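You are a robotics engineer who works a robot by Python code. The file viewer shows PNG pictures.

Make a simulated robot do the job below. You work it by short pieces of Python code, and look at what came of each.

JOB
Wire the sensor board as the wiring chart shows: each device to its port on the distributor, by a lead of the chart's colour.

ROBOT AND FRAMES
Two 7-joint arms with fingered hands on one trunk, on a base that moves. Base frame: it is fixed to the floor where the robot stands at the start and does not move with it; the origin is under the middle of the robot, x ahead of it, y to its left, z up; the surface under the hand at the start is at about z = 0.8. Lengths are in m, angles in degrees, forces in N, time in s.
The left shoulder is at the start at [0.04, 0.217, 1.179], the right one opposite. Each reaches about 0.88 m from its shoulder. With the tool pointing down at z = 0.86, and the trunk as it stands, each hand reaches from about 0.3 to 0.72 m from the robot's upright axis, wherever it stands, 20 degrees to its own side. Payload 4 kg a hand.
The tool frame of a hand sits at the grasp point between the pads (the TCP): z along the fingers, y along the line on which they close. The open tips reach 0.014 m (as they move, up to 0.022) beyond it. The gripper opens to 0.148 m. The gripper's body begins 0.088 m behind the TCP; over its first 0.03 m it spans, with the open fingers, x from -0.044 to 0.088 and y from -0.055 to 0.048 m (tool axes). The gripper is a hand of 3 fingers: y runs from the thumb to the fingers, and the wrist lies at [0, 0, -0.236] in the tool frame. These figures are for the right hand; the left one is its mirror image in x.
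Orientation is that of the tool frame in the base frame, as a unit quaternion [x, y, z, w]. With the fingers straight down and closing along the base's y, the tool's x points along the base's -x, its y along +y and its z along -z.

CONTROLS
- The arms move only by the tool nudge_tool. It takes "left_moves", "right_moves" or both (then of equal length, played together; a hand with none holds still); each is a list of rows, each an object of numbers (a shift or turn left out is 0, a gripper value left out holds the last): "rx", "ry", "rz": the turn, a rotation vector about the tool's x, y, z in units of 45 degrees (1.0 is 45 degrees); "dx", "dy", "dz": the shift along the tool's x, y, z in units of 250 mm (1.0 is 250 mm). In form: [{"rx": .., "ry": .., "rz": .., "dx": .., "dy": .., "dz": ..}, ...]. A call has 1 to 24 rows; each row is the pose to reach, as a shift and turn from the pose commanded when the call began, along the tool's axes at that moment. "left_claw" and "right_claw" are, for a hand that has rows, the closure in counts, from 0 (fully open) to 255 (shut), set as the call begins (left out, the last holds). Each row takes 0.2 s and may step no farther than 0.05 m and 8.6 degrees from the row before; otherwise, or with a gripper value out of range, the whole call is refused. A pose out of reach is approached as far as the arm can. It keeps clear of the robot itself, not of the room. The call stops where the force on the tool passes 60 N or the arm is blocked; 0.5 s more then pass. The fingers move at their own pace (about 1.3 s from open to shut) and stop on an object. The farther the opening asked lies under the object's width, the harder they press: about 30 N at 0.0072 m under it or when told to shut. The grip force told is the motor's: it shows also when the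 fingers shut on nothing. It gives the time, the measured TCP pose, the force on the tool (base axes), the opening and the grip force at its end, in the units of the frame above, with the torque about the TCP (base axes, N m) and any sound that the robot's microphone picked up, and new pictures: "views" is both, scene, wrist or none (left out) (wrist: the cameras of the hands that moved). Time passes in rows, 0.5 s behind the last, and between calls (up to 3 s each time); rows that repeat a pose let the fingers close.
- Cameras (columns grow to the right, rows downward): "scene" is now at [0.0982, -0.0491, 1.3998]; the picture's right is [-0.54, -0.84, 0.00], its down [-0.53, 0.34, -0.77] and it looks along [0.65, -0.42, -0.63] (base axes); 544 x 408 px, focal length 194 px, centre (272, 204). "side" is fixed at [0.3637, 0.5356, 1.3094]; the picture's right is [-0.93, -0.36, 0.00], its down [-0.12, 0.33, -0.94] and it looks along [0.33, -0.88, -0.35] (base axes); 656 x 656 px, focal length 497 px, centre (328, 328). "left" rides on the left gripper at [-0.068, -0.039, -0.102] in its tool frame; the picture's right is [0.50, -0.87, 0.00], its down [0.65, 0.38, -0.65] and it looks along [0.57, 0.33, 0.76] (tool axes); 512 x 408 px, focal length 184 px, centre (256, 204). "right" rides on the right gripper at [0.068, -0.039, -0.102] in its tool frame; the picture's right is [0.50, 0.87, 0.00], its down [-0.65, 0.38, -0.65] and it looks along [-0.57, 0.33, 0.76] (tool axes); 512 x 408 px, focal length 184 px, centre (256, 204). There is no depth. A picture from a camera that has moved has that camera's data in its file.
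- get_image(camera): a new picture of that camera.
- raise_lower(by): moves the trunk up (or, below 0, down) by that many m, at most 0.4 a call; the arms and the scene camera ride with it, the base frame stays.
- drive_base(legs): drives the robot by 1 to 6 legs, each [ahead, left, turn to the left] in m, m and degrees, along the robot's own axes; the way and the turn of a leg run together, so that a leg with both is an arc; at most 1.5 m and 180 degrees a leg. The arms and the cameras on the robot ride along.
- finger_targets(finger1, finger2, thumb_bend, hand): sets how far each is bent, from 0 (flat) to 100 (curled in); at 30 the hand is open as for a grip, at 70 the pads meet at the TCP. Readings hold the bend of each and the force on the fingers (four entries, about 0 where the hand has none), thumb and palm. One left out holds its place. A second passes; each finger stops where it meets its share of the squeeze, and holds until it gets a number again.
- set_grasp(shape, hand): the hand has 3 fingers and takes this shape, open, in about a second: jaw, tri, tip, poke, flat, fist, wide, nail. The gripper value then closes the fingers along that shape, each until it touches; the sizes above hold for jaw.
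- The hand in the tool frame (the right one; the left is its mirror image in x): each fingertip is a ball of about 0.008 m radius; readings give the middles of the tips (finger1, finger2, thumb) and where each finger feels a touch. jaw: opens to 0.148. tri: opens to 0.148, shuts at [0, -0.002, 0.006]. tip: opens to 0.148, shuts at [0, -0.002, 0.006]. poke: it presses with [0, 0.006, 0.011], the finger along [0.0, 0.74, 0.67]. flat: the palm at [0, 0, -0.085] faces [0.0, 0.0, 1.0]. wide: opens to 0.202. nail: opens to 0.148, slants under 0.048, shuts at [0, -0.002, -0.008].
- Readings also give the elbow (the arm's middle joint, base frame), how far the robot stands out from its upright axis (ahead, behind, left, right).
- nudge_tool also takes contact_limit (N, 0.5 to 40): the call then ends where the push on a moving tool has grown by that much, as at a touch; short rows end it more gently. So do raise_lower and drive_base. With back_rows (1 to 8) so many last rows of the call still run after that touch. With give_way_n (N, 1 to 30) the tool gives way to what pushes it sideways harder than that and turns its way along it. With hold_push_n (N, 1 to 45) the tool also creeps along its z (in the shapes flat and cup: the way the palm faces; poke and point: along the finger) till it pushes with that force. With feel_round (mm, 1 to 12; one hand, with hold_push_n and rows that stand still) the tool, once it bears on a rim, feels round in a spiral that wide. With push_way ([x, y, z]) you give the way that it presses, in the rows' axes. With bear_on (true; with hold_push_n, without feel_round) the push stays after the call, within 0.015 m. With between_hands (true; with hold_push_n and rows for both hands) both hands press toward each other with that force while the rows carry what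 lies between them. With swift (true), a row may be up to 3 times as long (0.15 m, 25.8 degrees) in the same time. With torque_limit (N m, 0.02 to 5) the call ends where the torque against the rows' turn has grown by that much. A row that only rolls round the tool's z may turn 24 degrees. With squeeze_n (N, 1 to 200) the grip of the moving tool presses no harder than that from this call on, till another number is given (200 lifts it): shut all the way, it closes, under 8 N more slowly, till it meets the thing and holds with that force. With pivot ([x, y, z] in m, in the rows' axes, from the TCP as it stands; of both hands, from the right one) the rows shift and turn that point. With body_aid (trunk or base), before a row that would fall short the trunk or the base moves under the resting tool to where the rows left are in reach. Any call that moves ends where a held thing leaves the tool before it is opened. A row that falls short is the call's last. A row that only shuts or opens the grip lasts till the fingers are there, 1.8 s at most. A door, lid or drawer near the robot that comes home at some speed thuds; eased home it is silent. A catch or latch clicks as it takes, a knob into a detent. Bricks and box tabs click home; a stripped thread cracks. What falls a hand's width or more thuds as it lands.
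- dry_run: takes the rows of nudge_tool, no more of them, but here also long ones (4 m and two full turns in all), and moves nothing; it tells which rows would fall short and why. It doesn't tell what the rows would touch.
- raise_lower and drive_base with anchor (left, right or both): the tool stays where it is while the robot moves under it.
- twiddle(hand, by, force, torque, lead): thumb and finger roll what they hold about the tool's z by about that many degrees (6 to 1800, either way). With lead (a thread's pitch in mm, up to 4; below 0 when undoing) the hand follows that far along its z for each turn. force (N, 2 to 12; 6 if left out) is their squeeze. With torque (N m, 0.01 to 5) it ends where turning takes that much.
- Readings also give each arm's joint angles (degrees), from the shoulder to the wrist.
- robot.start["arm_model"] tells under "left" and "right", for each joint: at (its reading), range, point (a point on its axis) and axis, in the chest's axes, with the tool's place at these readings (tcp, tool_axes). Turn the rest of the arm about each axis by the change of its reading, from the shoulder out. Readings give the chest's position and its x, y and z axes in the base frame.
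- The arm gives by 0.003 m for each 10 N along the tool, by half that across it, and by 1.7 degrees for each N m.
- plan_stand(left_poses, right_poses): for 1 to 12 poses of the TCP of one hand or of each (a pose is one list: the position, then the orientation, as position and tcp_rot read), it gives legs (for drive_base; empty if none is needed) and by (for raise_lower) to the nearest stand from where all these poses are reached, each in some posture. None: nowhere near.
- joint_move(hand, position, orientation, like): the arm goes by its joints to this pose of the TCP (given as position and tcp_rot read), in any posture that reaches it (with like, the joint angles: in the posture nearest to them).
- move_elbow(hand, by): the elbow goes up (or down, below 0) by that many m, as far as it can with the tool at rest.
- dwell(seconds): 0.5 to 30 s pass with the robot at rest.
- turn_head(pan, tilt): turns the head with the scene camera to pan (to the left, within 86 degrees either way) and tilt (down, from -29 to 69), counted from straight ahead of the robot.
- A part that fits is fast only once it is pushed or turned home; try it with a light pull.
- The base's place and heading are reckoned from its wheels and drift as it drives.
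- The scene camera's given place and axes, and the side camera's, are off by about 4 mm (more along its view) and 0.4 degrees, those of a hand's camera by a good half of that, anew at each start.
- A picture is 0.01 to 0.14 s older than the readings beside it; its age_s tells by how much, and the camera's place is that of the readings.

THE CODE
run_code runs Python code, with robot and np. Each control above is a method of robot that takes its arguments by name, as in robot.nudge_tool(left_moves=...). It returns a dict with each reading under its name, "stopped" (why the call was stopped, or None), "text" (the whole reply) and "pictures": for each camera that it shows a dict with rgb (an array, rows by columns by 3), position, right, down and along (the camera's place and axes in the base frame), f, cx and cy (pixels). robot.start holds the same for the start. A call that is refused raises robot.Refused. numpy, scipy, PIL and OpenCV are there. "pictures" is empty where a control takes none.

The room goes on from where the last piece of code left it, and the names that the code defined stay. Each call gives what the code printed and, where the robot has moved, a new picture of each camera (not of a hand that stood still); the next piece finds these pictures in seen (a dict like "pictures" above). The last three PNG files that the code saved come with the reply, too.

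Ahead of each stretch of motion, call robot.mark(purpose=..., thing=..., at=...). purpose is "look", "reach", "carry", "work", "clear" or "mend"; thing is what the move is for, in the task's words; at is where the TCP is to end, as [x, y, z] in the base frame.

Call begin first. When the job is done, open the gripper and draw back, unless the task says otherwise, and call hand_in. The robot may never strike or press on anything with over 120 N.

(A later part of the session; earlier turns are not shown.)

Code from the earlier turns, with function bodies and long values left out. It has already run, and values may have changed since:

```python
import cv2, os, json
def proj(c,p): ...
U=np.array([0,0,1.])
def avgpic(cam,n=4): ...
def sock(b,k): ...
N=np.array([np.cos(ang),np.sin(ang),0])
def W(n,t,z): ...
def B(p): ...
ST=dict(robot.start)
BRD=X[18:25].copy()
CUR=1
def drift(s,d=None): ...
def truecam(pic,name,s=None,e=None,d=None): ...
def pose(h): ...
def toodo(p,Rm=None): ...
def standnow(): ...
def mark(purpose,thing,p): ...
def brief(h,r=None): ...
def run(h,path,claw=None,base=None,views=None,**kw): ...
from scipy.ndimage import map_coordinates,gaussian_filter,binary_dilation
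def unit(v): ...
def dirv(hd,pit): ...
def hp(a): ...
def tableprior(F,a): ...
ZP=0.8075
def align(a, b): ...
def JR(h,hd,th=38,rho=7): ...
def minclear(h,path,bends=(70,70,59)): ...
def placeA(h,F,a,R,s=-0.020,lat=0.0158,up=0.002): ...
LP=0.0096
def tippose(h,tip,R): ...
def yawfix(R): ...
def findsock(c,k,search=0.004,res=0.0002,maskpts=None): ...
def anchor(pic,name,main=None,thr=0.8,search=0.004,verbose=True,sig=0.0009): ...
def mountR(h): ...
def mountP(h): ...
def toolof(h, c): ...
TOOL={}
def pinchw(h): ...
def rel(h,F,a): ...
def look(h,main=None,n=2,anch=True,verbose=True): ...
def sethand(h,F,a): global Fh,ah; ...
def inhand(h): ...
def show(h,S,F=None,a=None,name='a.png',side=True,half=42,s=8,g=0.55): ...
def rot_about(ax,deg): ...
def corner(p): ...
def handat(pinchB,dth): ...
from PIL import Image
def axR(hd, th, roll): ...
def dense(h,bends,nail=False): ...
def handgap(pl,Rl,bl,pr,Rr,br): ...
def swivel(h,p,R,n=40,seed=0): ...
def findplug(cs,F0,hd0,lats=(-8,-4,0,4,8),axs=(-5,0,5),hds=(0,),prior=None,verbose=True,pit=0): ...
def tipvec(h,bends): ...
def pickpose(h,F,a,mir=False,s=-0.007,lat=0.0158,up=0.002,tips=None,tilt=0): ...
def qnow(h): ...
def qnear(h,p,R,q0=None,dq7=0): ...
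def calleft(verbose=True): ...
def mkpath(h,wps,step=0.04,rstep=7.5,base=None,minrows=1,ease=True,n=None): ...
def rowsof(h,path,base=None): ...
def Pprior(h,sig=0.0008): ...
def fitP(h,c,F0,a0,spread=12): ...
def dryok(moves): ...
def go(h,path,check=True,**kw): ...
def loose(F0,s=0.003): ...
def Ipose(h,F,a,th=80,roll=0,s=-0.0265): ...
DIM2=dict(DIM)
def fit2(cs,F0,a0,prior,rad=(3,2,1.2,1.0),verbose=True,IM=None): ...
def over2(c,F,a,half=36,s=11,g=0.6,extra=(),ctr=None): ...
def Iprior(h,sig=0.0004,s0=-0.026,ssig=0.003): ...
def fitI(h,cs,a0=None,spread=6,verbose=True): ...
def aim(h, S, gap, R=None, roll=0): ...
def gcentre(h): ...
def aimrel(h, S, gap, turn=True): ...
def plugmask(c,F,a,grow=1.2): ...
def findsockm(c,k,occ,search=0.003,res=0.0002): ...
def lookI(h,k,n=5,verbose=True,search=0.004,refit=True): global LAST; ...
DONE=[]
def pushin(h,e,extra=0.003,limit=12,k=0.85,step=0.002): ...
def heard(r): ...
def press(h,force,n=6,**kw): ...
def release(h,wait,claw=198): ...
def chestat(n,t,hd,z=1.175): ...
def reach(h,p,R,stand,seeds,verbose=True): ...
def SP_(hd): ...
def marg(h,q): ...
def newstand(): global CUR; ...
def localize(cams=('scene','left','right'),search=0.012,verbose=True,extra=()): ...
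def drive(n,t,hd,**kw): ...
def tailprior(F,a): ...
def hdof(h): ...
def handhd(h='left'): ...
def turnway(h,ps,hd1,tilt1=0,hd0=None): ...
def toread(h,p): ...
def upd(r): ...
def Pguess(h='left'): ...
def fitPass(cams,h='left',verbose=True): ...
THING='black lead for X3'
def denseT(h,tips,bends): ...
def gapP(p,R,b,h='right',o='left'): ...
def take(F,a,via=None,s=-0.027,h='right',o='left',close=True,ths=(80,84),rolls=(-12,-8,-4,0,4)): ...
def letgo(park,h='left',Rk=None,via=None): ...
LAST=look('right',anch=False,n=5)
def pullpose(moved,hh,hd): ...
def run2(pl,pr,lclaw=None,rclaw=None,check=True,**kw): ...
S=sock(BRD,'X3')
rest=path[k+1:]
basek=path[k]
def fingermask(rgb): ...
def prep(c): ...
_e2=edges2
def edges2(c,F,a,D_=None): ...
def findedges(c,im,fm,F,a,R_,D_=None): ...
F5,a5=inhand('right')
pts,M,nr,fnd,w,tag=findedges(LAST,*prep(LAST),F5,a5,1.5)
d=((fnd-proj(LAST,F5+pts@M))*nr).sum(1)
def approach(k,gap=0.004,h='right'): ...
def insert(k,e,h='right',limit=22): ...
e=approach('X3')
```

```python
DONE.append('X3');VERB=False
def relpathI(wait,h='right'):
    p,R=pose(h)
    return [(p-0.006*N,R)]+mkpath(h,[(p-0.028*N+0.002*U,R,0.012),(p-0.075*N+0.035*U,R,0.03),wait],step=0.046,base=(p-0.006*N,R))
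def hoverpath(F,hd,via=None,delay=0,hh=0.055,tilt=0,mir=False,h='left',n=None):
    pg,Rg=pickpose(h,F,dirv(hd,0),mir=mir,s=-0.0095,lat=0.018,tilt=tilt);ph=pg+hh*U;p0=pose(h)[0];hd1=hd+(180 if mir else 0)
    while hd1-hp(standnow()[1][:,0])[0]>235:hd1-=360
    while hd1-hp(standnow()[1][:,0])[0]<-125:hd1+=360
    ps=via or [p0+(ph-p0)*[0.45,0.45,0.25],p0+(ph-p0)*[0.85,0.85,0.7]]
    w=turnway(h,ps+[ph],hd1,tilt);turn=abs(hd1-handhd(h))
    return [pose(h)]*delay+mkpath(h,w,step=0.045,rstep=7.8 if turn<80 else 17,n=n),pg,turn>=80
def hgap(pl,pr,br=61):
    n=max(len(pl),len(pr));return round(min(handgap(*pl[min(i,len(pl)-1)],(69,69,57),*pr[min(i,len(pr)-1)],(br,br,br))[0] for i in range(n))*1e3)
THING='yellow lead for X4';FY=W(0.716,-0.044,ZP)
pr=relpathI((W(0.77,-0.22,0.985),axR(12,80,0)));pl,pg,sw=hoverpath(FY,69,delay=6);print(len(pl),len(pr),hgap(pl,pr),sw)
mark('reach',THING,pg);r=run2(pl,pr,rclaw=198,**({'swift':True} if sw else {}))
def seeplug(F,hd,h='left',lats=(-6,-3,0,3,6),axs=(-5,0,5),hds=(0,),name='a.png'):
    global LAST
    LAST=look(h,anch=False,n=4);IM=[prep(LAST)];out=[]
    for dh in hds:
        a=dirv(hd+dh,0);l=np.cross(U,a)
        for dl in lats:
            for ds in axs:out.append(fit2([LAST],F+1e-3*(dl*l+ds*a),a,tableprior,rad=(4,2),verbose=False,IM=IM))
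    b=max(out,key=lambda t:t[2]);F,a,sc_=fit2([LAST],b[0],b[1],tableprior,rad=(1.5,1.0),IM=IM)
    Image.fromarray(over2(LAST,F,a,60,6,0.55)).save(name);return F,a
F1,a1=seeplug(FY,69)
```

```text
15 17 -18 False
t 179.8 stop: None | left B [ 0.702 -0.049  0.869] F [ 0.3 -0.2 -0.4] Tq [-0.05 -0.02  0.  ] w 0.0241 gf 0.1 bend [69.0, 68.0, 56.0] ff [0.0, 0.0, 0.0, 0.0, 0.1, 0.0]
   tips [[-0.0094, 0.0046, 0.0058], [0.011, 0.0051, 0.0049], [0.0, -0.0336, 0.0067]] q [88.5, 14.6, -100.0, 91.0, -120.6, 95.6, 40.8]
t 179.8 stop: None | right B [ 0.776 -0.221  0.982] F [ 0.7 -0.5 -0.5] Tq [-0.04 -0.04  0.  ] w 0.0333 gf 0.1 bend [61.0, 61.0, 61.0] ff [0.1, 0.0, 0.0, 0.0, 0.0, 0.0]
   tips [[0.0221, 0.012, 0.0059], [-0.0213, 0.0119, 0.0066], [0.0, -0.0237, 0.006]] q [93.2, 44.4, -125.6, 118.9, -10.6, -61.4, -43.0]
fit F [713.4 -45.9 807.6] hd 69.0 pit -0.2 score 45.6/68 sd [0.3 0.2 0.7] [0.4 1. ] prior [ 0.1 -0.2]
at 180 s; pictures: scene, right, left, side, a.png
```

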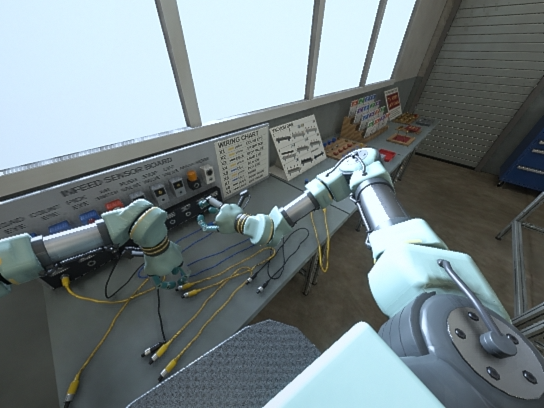

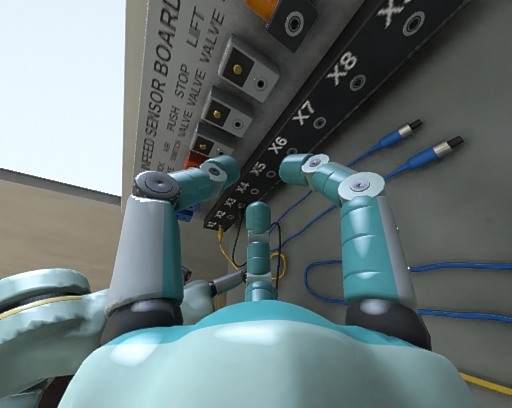

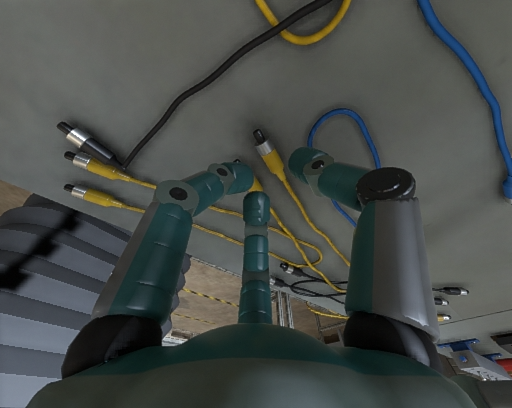

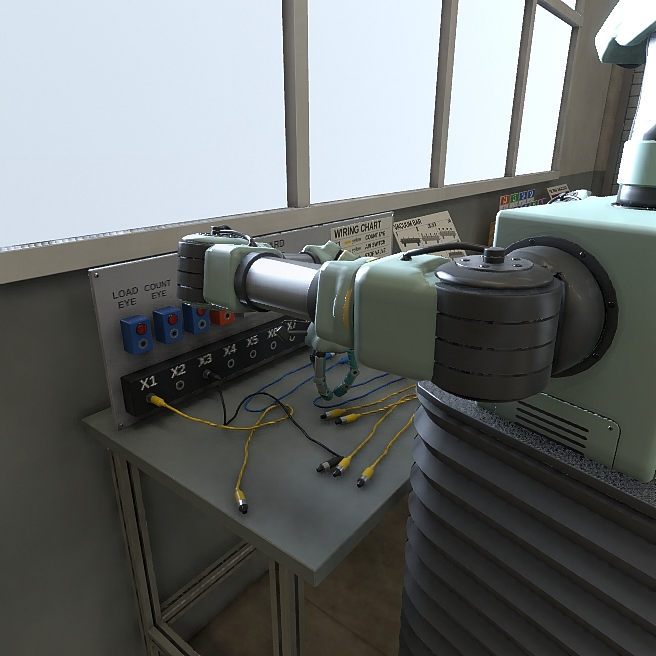

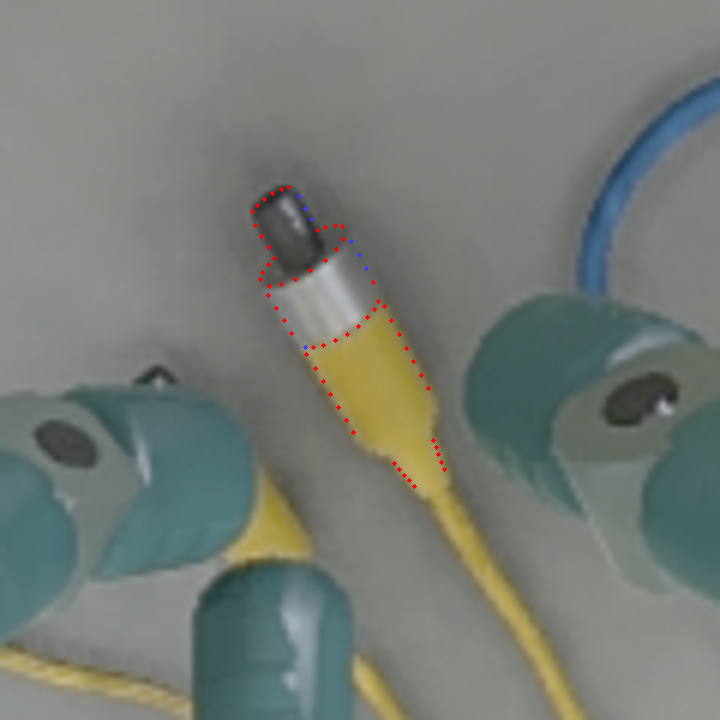

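```python
n_=max(len(pl),len(pr));print([(i,)+tuple(int(round(v*(1e3 if j==0 else 1))) for j,v in enumerate(handgap(*pl[min(i,len(pl)-1)],(69,69,57),*pr[min(i,len(pr)-1)],(61,61,61)))) for i in range(5,n_)])
def grab(F,a,s=-0.009,up=0.002,tilt=0,mir=False,h='left',limit=None,lat=None):
    global LAST
    t=np.array(ST[h+'_fingertips']);span=t[:2,1].mean()-t[2,1];lat=lat or min(0.0175,span/2)
    pg,Rg=pickpose(h,F,a,mir=mir,s=s,lat=lat,up=up,tilt=tilt);pg=toread(h,pg);mark('reach',THING,pg)
    r=run(h,mkpath(h,[(pg+0.012*U+0.001*Rg[:,1],Rg),(pg,Rg,0.008)],step=0.02),squeeze_n=8,**({'contact_limit':limit} if limit else {}))
    if r['stopped'] or np.linalg.norm(ST[h+'_force'])>3.5:print('not closed');return False
    upd(robot.finger_targets(finger1=69.8,finger2=69.8,thumb_bend=68,hand=h));brief(h);print(ST.get(h+'_touch'))
    LAST=look(h,anch=False,n=2);show(h,None,side=False,half=45,s=7)
    ff=ST[h+'_finger forces'];return ff[0]+ff[1]>2.2 and ff[4]>2.5
ok=grab(F1,a1);print(ok)
```

```text
[(5, 188, 64, 65), (6, 160, 64, 65), (7, 117, 64, 65), (8, 78, 64, 48), (9, 45, 57, 49), (10, 19, 56, 49), (11, 2, 32, 66), (12, -18, 59, 30), (13, -6, 48, 31), (14, 23, 65, 28), (15, 63, 66, 28), (16, 86, 66, 28)]
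t 181.2 stop: None | left B [ 0.699 -0.049  0.816] F [0.4 0.4 1.2] Tq [ 0.02 -0.03 -0.03] w 0.0241 gf 0.9 bend [69.0, 68.0, 56.0] ff [1.4, 0.0, 0.0, 0.0, 0.0, 0.1]
   tips [[-0.0094, 0.0046, 0.0058], [0.011, 0.0051, 0.0049], [0.0, -0.0336, 0.0067]] q [82.9, 14.1, -101.8, 89.4, -124.3, 91.1, 42.9]
t 182.4 stop: None | left B [ 0.699 -0.05   0.817] F [ 1.4 -0.2  4.2] Tq [-0.04 -0.16 -0.04] w 0.0157 gf 2.2 bend [69.0, 69.0, 64.0] ff [0.4, 0.1, 0.1, 0.0, 4.6, 0.1]
   tips [[-0.0092, 0.0052, 0.0059], [0.0091, 0.0046, 0.0055], [-0.0004, -0.0245, 0.0084]] q [83.1, 14.1, -101.7, 89.7, -124.6, 91.0, 43.3]
[None, None, [0.0002, -0.0266, 0.0172]]
False
at 183 s; pictures: scene, left, side, a.png
```

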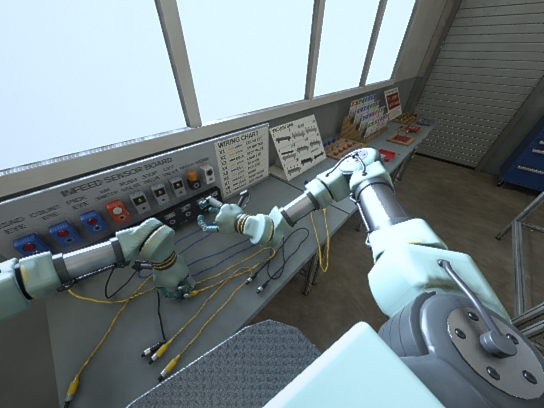

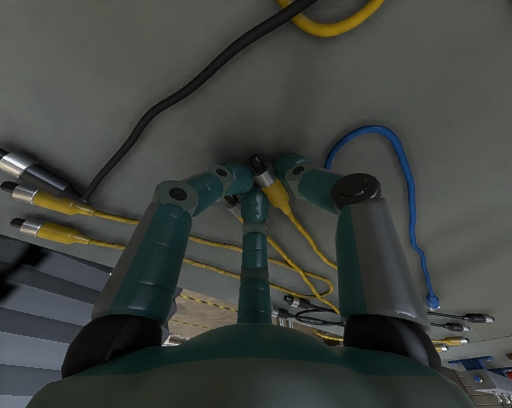

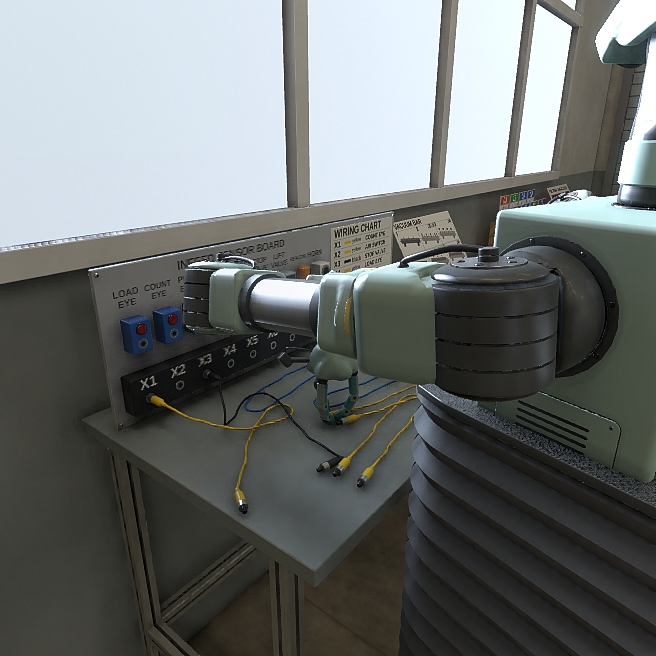

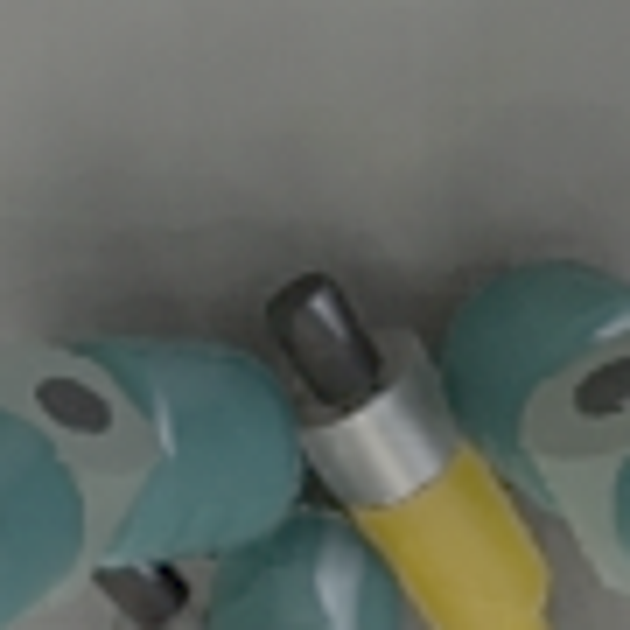

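```python
p0,R0=pose('left');mark('mend',THING,p0+0.0025*U)
r=run('left',[(p0+0.0027*U,R0)]);print(ST.get('left_touch'))
ff=ST['left_finger forces']
if ff[0]+ff[1]<4:
    upd(robot.finger_targets(thumb_bend=68,hand='left'));brief('left');print(ST.get('left_touch'))
LAST=look('left',anch=False,n=2);show('left',None,side=False,half=45,s=7)
```

```text
t 183.7 stop: None | left B [ 0.699 -0.048  0.819] F [ 0.6 -1.3  2. ] Tq [ 0.01 -0.08 -0.02] w 0.0139 gf 3.7 bend [68.0, 69.0, 66.0] ff [1.3, 1.3, 0.1, 0.0, 4.5, 0.0]
   tips [[-0.0102, 0.0051, 0.0056], [0.008, 0.0054, 0.0057], [0.0001, -0.0221, 0.0096]] q [83.2, 14.2, -101.7, 89.8, -124.3, 91.2, 43.1]
[[-0.0089, -0.001, 0.009], [0.0079, -0.0009, 0.0091], [0.0004, -0.0192, 0.0131]]
t 184.7 stop: None | left B [ 0.698 -0.048  0.818] F [ 0.1  0.3 -0.2] Tq [-0.04  0.01  0.02] w 0.0126 gf 8.5 bend [68.0, 68.0, 67.0] ff [4.7, 4.4, 0.0, 0.0, 8.9, 0.0]
   tips [[-0.0081, 0.0078, 0.0067], [0.0092, 0.0077, 0.0057], [0.0004, -0.018, 0.0073]] q [83.1, 14.1, -101.8, 89.7, -124.2, 91.2, 43.0]
[[-0.0085, 0.002, 0.0079], [0.0089, 0.0012, 0.008], [-0.0004, -0.0127, 0.0088]]
at 185 s; pictures: scene, left, side, a.png
```

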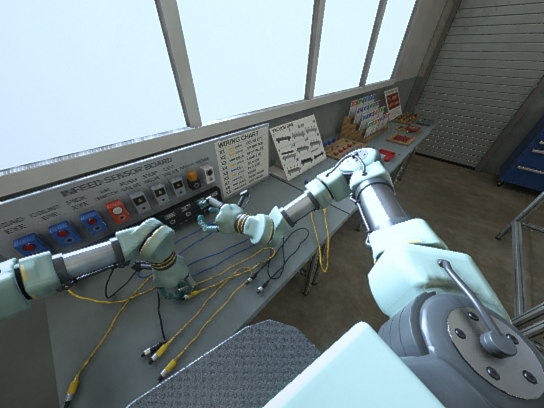

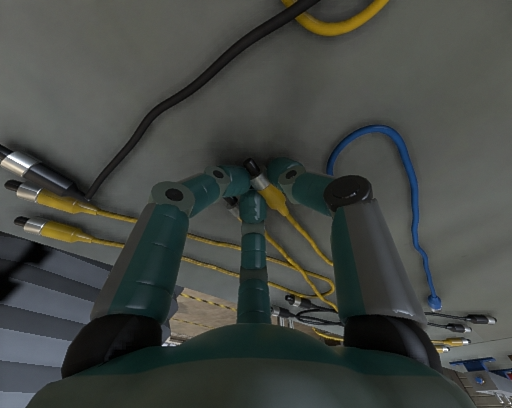

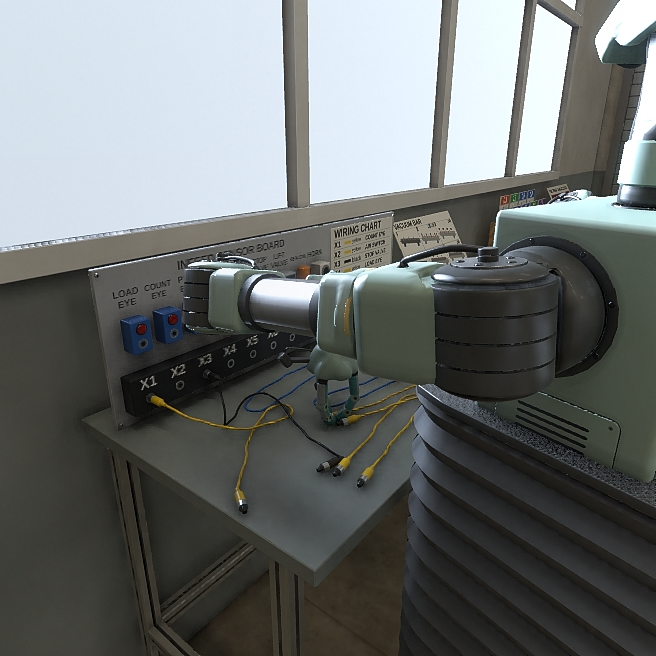

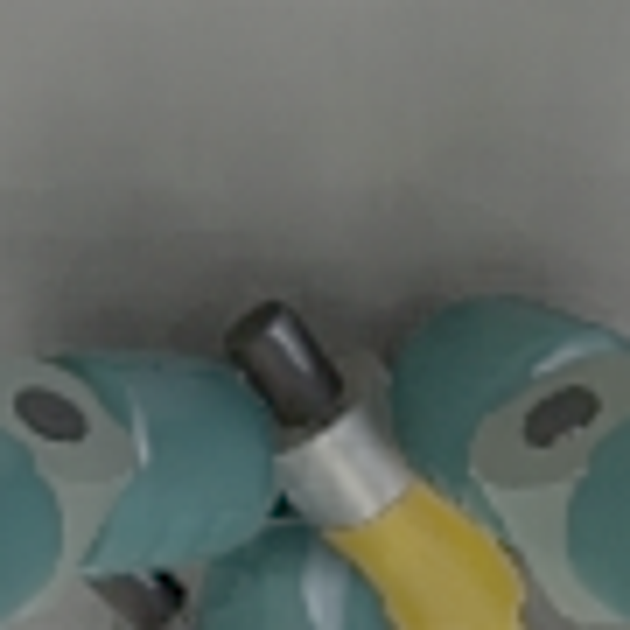

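```python
def carry(Fp,hd=4,via=None,tilt=0,h='left',lift=0.02,rstep=15):
    p0,R0=pose(h);Rp=JR(h,hd,tilt,0);pp=Fp-Rp@np.array([-0.008,-0.006,0.0095]);hd0=handhd(h);p1=p0+lift*U
    ps=(via or [p1+(pp-p1)*[0.25,0.25,0.55],p1+(pp-p1)*[0.65,0.65,0.9]])+[pp]
    s=np.r_[0,np.cumsum(np.linalg.norm(np.diff(np.array([p1]+ps),axis=0),axis=1))];s=s[1:]/s[-1]
    w=[(p1,R0,0.009)]+[(p,JR(h,hd0+(hd-hd0)*u,tilt*u,0)) for p,u in zip(ps,s)];sw=abs(hd-hd0)>75
    path=mkpath(h,w,step=0.035,rstep=rstep if sw else 7.8);g=hgap(path,[pose('right')]);print('rows',len(path),'hand gap',g,minclear(h,path))
    if g<15:print('too near');return None
    mark('carry',THING,pp);r=go(h,path,**({'swift':True} if sw else {}))
    if r is None or r['stopped']:return None
    print(ST.get(h+'_touch'),heard(r));return seepass()
def seepass(h='left'):
    cl=look(h,anch=False,n=4);cr=look('right',anch=False,n=3);F,a=fitPass([cl]);print(rel(h,F,a).tolist())
    cs=truecam(avgpic('side',2),'side')
    Image.fromarray(np.hstack([over2(c,F,a,32,7,0.5) for c in(cl,cs,cr)])).save('c.png');return F,a
out=carry(W(0.80,-0.04,0.93))
ok=False
if out and abs(hp(out[1])[1])<15 and abs(hp(out[1])[0]-8)<16: ok=take(*out)
print(ok)
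```

```text
rows 12 hand gap 79 {'dist': 137.0, 'dev': 71.0, 'plate': 108.4, 'table': 16.1}
t 188.6 stop: None | left B [ 0.792 -0.035  0.937] F [-0.9 -0.6 -0.7] Tq [ 0.03 -0.02  0.02] w 0.0126 gf 8.4 bend [68.0, 68.0, 67.0] ff [4.9, 3.7, 0.1, 0.0, 8.7, 0.0]
   tips [[-0.0081, 0.0078, 0.0067], [0.0104, 0.0073, 0.0051], [0.0004, -0.018, 0.0073]] q [99.2, 13.2, -106.4, 72.6, -105.6, 94.2, -42.9]
[[-0.0067, 0.003, 0.0073], [0.0091, 0.0014, 0.0077], [-0.0001, -0.0126, 0.0084]] []
fit F [799.7 -38.4 930.4] hd 7.8 pit 2.4 score 28.9/68 sd [0.6 0.4 1.1] [0.5 1.3] prior [-0.1 -0.6  0.7 -0.5]
[[0.8, 12.4, 2.0], [-17.6, 13.0, 4.3], [-9.2, -12.9, 1.9]]
th,roll (80, 4) rows 9 gap 2.7 (np.float64(-1.3), 40, 64)
t 191.6 stop: None | right B [ 0.767 -0.043  0.933] F [ 0.2 -0.4  0.6] Tq [-0.04  0.01  0.01] w 0.0333 gf 0.0 bend [61.0, 61.0, 61.0] ff [0.0, 0.0, 0.0, 0.0, 0.0, 0.0]
   tips [[0.0221, 0.012, 0.0059], [-0.0213, 0.0119, 0.0066], [0.0, -0.0237, 0.006]] q [75.5, 17.5, -115.0, 115.9, 8.6, -98.7, -45.7]
fit F [799.2 -38.1 929.4] hd 9.0 pit 6.2 score 29.1/72 sd [0.9 0.5 0.5] [0.7 0.7] prior [-0.3  0.3 -0.8 -0.   0.5  1.7]
[[-29.9, -23.0, -4.1], [-29.3, 20.3, -7.3], [-21.4, 1.6, 28.9]] mean [-26.9  -0.4   5.8]
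not closed
False
at 192 s; pictures: scene, right, left, side, c.png, a.png
```

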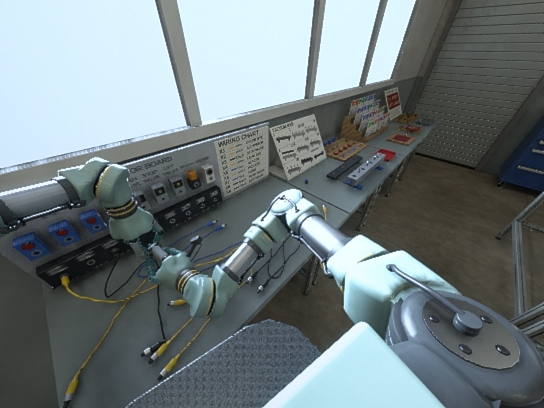

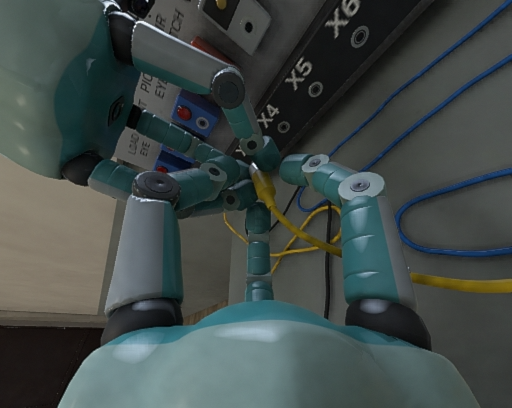

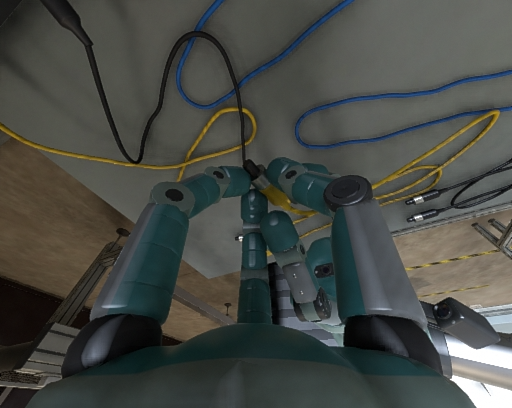

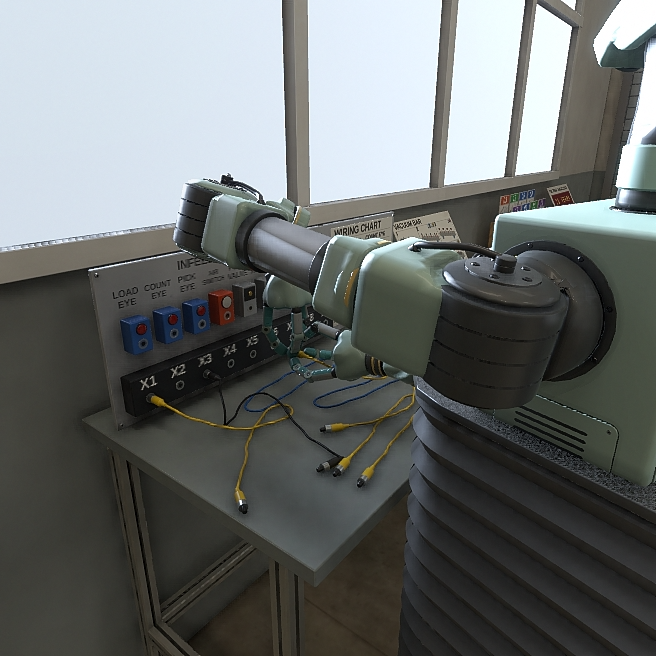

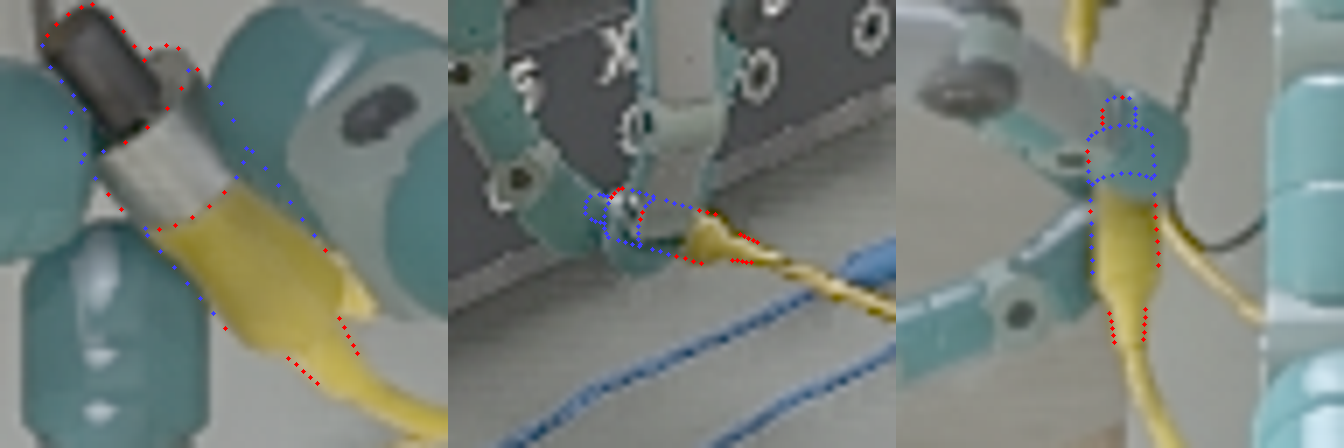

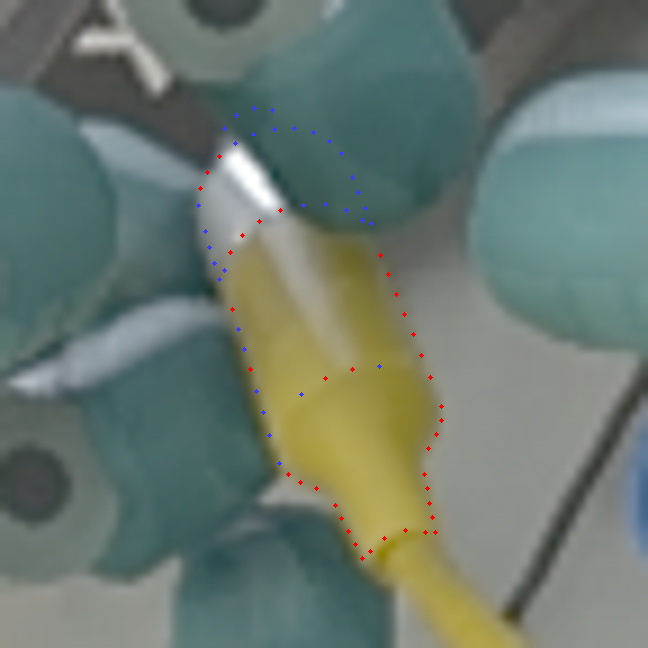

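```python
import re
def drytips(h,rows):
    t=robot.dry_run(**{h+'_moves':rows})['text'];ok='fall short' not in t.split('\n')[0]
    m=re.search(h+r' fingertips at the last pose[^\[]*(\[\[.*?\]\])',t);return ok,np.array(json.loads(m.group(1))),t
def truepath(h,path,ramp=True):
    # rows count from the commanded pose: shift the path so that its end lands where it is meant to
    sub=path if len(path)<=24 else path[1::2][:23]+[path[-1]]
    ok,tp_,t=drytips(h,rowsof(h,sub))
    if not ok:print(t[:400]);return None
    po,Ro=toodo(*path[-1]);d=(po+np.array(ST[h+'_fingertips'])@Ro.T-tp_).mean(0);d=drift(CUR)[0]@d
    if np.linalg.norm(d)>0.02:print('large correction',d);return None
    n=len(path);w=np.clip((np.arange(n)+1)/max(1,n*0.6),0,1);print('cmd corr',(B(d)*1e3).round(1))
    return [(p+d*u,R) for (p,R),u in zip(path,w)]
def go(h,path,**kw):
    path=truepath(h,path)
    if path is None:print('NOT RUN');return None
    return run(h,path,**kw)
def centre_close(F,a,s=-0.027,h='right',o='left',tol=1.8):
    for it in range(3):
        cr=look(h,anch=False,n=3);pr=lambda F_,a_:np.r_[(F_-F)/0.0013,(a_-a)/0.06]
        F4,a4,_=fit2([cr],F,a,pr,rad=(5,3,2,1.2,1.0));t=rel(h,F4,a4);m=t.mean(0);print(t.tolist(),'mean',m.round(1))
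        Image.fromarray(over2(cr,F4,a4,36,8,0.5)).save('a.png')
        if np.abs(m[1:]).max()<tol+it*0.6 and abs(m[0]-s*1e3)<2.2:break
        if it==2 or np.abs(m[1:]).max()>9:print('not closed');return False
        p,R=pose(h);l=unit(np.cross(U,a4));d=-1e-3*((m[0]-s*1e3)*a4+m[1]*l+m[2]*np.cross(a4,l))
        if gapP(p+d,R,61)[0]<0:print('too near');return False
        r=run(h,mkpath(h,[(p+d,R)],step=0.004,ease=False));F,a=F4,a4
    r=run(h,[pose(h)],claw=255,squeeze_n=25);print(ST.get(h+'_touch'));brief(o)
    return min(np.array(ST[h+'_finger forces'])[[0,1,4]])>9
def take(F,a,via=None,s=-0.027,h='right',o='left',ths=(80,84),rolls=(-12,-8,-4,0,4)):
    best=max(((min(gapP(*Ipose(h,F,a,th,ro,s),67.5)[0],gapP(*Ipose(h,F,a,th,ro,s),61)[0]-2,1.5)-0.03*abs(ro)-0.03*(th-80),th,ro) for th in ths for ro in rolls))
    pI,RI=Ipose(h,F,a,best[1],best[2],s);p0,R0=pose(h)
    pre=pI-0.06*a+0.018*U;wps=[]
    if via is not None:wps+=via
    elif np.linalg.norm(p0-pre)>0.12:
        u=unit((p0-pre)*[1,1,0]);wps.append((pre-0.012*a+0.06*u+0.018*U,RI))
    wps+=[(pre,RI,0.04),(pI-0.022*a+0.003*U,RI,0.025),(pI,RI,0.012)]
    path=mkpath(h,wps,step=0.045)
    g=min(gapP(p,R,61)[0] for p,R in path);print('th,roll',best[1:],'rows',len(path),'gap',g,gapP(pI,RI,67.5))
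    if g<0.5:print('too near');return False
    mark('reach',THING,pI);r=go(h,path,claw=198,squeeze_n=25)
    if r is None or r['stopped']:return False
    return centre_close(F,a,s,h,o)
ok=centre_close(*out);print(ok)
```

```text
fit F [799.1 -39.1 928.2] hd 8.2 pit -3.2 score 10.9/72 sd [1.1 0.6 0.5] [0.9 0.8] prior [-0.6 -0.3 -1.7  0.   0.1 -1.6]
[[-28.6, -22.4, -7.7], [-28.0, 20.9, -10.7], [-25.9, 2.2, 26.2]] mean [-27.5   0.2   2.6]
t 194.6 stop: None | right B [ 0.766 -0.043  0.929] F [-1.1 -0.6 -0.4] Tq [-0.   -0.02 -0.01] w 0.0333 gf 0.0 bend [61.0, 61.0, 61.0] ff [0.0, 0.0, 0.1, 0.0, 0.1, 0.0]
   tips [[0.0221, 0.012, 0.0059], [-0.0213, 0.0119, 0.0066], [0.0, -0.0237, 0.006]] q [75.3, 17.5, -115.2, 115.6, 8.2, -98.6, -45.6]
fit F [798.3 -38.3 927.4] hd 5.8 pit -0.5 score 10.2/72 sd [1.1 0.5 0.5] [1.7 1.3] prior [-0.5  0.8 -0.6 -0.1 -0.7  0.8]
[[-26.3, -24.6, -9.5], [-27.5, 18.6, -12.7], [-23.0, 0.2, 24.2]] mean [-25.6  -1.9   0.7]
t 196.4 stop: None | right B [ 0.768 -0.043  0.929] F [ 1.6 -0.4  0.2] Tq [0.01 0.03 0.02] w 0.0095 gf 16.9 bend [68.0, 67.0, 69.0] ff [14.0, 16.5, 0.0, 0.1, 12.7, 0.0]
   tips [[0.0109, 0.0039, 0.0056], [-0.0142, 0.0074, 0.0049], [0.0, -0.007, 0.0038]] q [75.3, 17.4, -115.2, 115.4, 8.1, -98.5, -45.6]
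[[0.007, 0.0045, 0.0048], [-0.0097, 0.0059, 0.0045], [-0.0001, -0.0018, 0.0065]]
t 196.4 stop: None | left B [ 0.793 -0.032  0.938] F [-0.5  0.2 -1.2] Tq [0.01 0.01 0.03] w 0.0119 gf 7.8 bend [69.0, 68.0, 67.0] ff [4.2, 4.0, 0.1, 0.0, 7.1, 0.0]
   tips [[-0.0081, 0.0078, 0.0067], [0.0098, 0.0065, 0.0063], [0.0004, -0.018, 0.0073]] q [99.5, 13.3, -106.4, 72.7, -105.4, 94.5, -43.2]
True
at 196 s; pictures: scene, right, side, a.png
```

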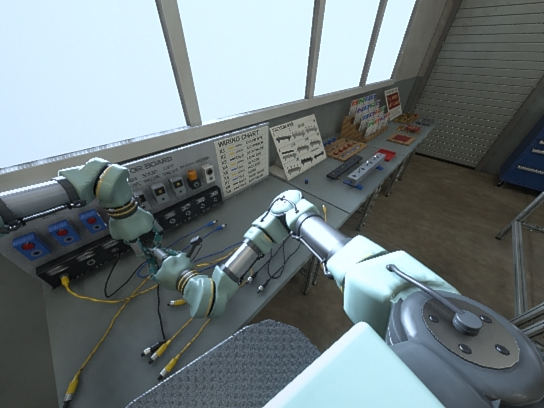

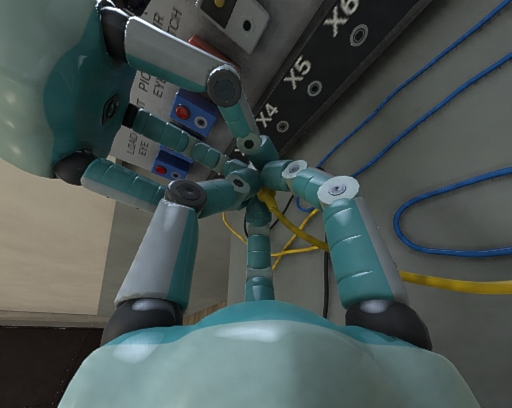

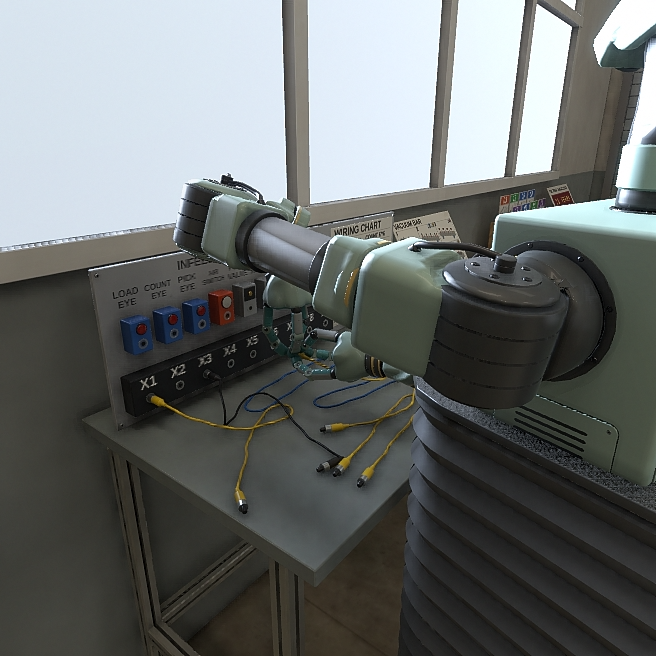

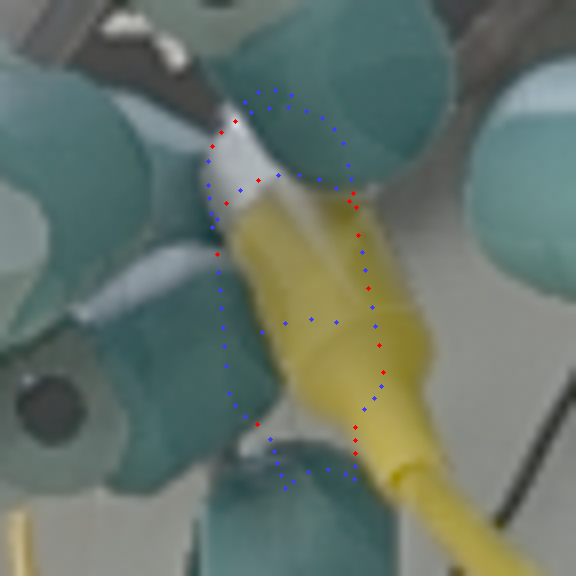

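```python
cr=look('right',anch=False,n=4);cl=look('left',anch=False,n=4)
def fitPivot(cams,h='left',verbose=True,dhs=(-10,0,10),dps=(-6,2,10,18,26),sig=0.0015):
    TOOL[h]=pose(h);F0,a0=Pguess(h);h0,p0=hp(a0);IM=[prep(c) for c in cams];c0=F0-0.0085*a0;out=[]
    def pr(F,a):
        d=c0-F;return np.r_[(d-(d@a)*a)/sig,(d@a+0.0085)/0.002]
    for dh in dhs:
        for dp in dps:
            a=dirv(h0+dh,p0+dp);out.append(fit2(cams,c0+0.0085*a,a,pr,rad=(4,2.5,1.2),verbose=False,IM=IM))
    b=max(out,key=lambda t:t[2]);return fit2(cams,b[0],b[1],pr,rad=(1.2,1.0),verbose=verbose,IM=IM)
F4,a4,sc_=fitPivot([cr,cl]);print(rel('right',F4,a4),rel('left',F4,a4))
Image.fromarray(np.hstack([over2(c,F4,a4,36,10,0.55) for c in(cl,cr)])).save('a.png')
```

```text
fit F [799.4 -37.2 928.5] hd 10.2 pit 11.3 score 34.9/140 sd [0.2 0.2 0.3] [0.5 0.8] prior [-0.4  0.   1.9  0.7]
[[-27.4 -11.9   3.2]
 [-28.8  12.9  -1.8]
 [-25.4  -0.2  13.2]] [[  4.   13.    2.3]
 [-13.5  13.5   6.2]
 [ -6.9 -11.8   4. ]]
at 196 s; pictures: a.png
```

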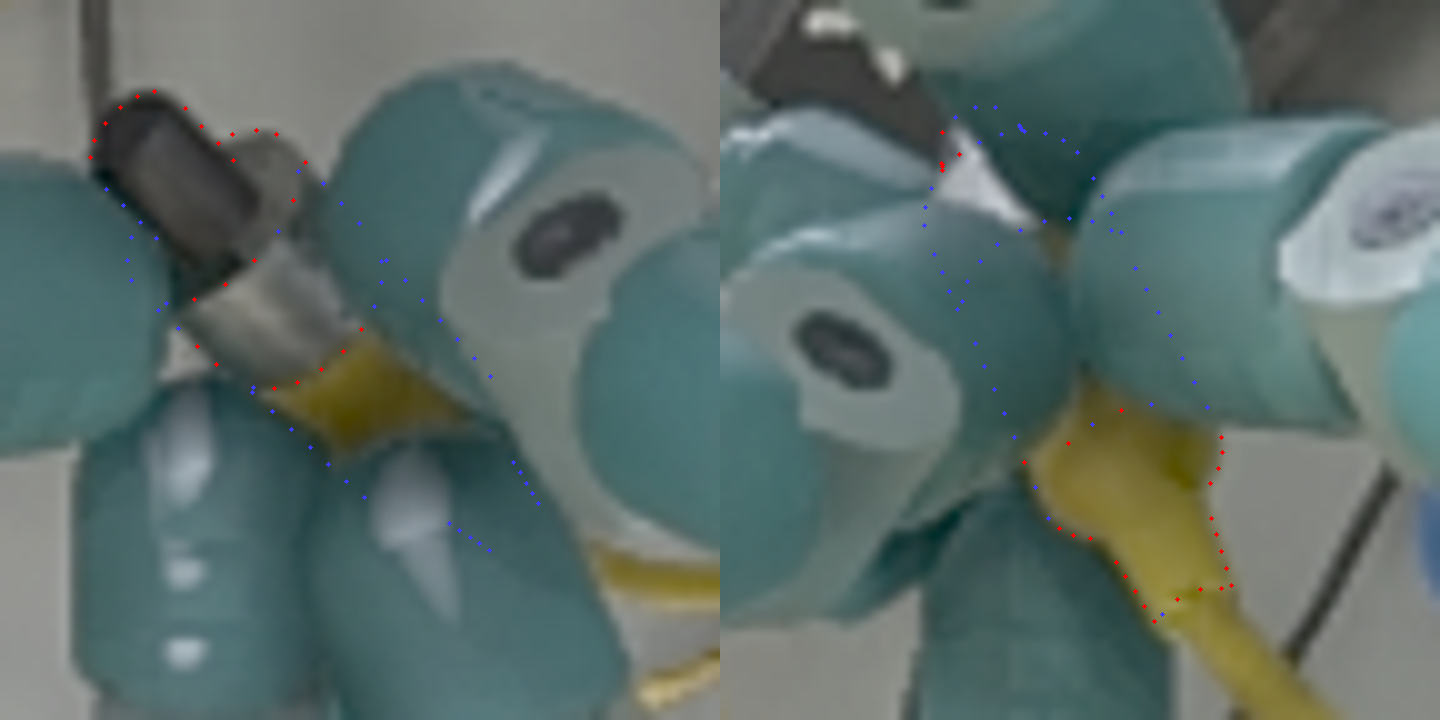

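```python
def centre_close(s=-0.027,h='right',o='left',tol=2.0,low=0.8):
    for it in range(3):
        cr=look(h,anch=False,n=2);F4,a4,sc_=fitPivot([cr],o,dhs=(-6,6),dps=(0,9,18),sig=0.002);t=rel(h,F4,a4);m=t.mean(0)+[0,0,low];print(t.tolist(),'mean',m.round(1))
        Image.fromarray(over2(cr,F4,a4,36,8,0.5)).save('a.png')
        if sc_<13:print('poor fit, not closed');return False
        if np.abs(m[1:]).max()<tol+it*0.5 and abs(m[0]-s*1e3)<2.5:break
        if it==2 or np.abs(m[1:]).max()>9:print('not closed');return False
        p,R=pose(h);l=unit(np.cross(U,a4));d=-1e-3*((m[0]-s*1e3)*a4+m[1]*l+m[2]*np.cross(a4,l))
        if gapP(p+d,R,61)[0]<-0.5:print('too near');return False
        r=run(h,mkpath(h,[(p+d,R)],step=0.006,ease=False))
    r=run(h,[pose(h)],claw=255,squeeze_n=25);print(ST.get(h+'_touch'));brief(o)
    t=np.array(ST[h+'_fingertips']);rr=np.hypot(t[:,0],t[:,1])*1e3;print('tip radii',rr.round(1))
    return min(np.array(ST[h+'_finger forces'])[[0,1,4]])>9 and rr.min()>9.3 and rr.max()<15.3
p,R=pose('right');pI,RI=Ipose('right',F4,dirv(10.2,12),th=80,roll=0);pI=pI-0.0008*U;print(B(pI-p)*1e3,gapP(pI,RI,61),gapP(pI,RI,67.5))
mark('mend',THING,pI)
r=run('right',[(p,R)]+mkpath('right',[(pI,RI)],step=0.003,rstep=4,ease=False),claw=198)
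ok=centre_close();print(ok)
```

```text
[ 0.366  0.164 -6.579] (np.float64(3.8), 39, 64) (np.float64(1.7), 41, 64)
t 198.5 stop: None | right B [ 0.769 -0.042  0.923] F [ 0.7 -1.1 -1. ] Tq [0.04 0.01 0.03] w 0.0335 gf 0.1 bend [61.0, 61.0, 61.0] ff [0.0, 0.1, 0.0, 0.0, 0.1, 0.0]
   tips [[0.0214, 0.0124, 0.0062], [-0.022, 0.0114, 0.0052], [-0.0001, -0.0237, 0.006]] q [70.7, 17.8, -117.5, 110.1, -7.8, -97.0, -37.3]
fit F [799.2 -36.8 929.5] hd 12.7 pit 9.1 score 32.1/72 sd [1.1 0.5 0.4] [0.9 0.7] prior [-0.1 -0.1  0.8  0.7]
[[-27.5, -20.0, -12.5], [-26.4, 23.4, -11.7], [-22.2, 1.5, 23.1]] mean [-25.4   1.6   0.4]
t 200.1 stop: None | right B [ 0.769 -0.042  0.923] F [0.4 0.3 0.6] Tq [-0.02 -0.04  0.02] w 0.0124 gf 24.9 bend [67.0, 68.0, 67.0] ff [21.4, 20.7, 0.0, 0.0, 22.7, 0.0]
   tips [[0.012, 0.0064, 0.0049], [-0.0112, 0.0064, 0.0049], [0.0, -0.0103, 0.0052]] q [70.7, 17.8, -117.5, 110.0, -7.9, -97.0, -37.2]
[[0.0078, 0.005, 0.0049], [-0.0056, 0.0051, 0.006], [0.0009, -0.0071, 0.0055]]
t 200.1 stop: None | left B [ 0.793 -0.032  0.938] F [-0.5 -0.1 -1.3] Tq [0.01 0.   0.05] w 0.0119 gf 7.1 bend [69.0, 68.0, 67.0] ff [4.0, 3.0, 0.0, 0.1, 7.4, 0.0]
   tips [[-0.0081, 0.0078, 0.0067], [0.0098, 0.0065, 0.0063], [0.0004, -0.018, 0.0073]] q [99.5, 13.3, -106.4, 72.7, -105.4, 94.5, -43.1]
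tip radii [13.6 12.9 10.3]
True
at 200 s; pictures: scene, right, side, a.png
```

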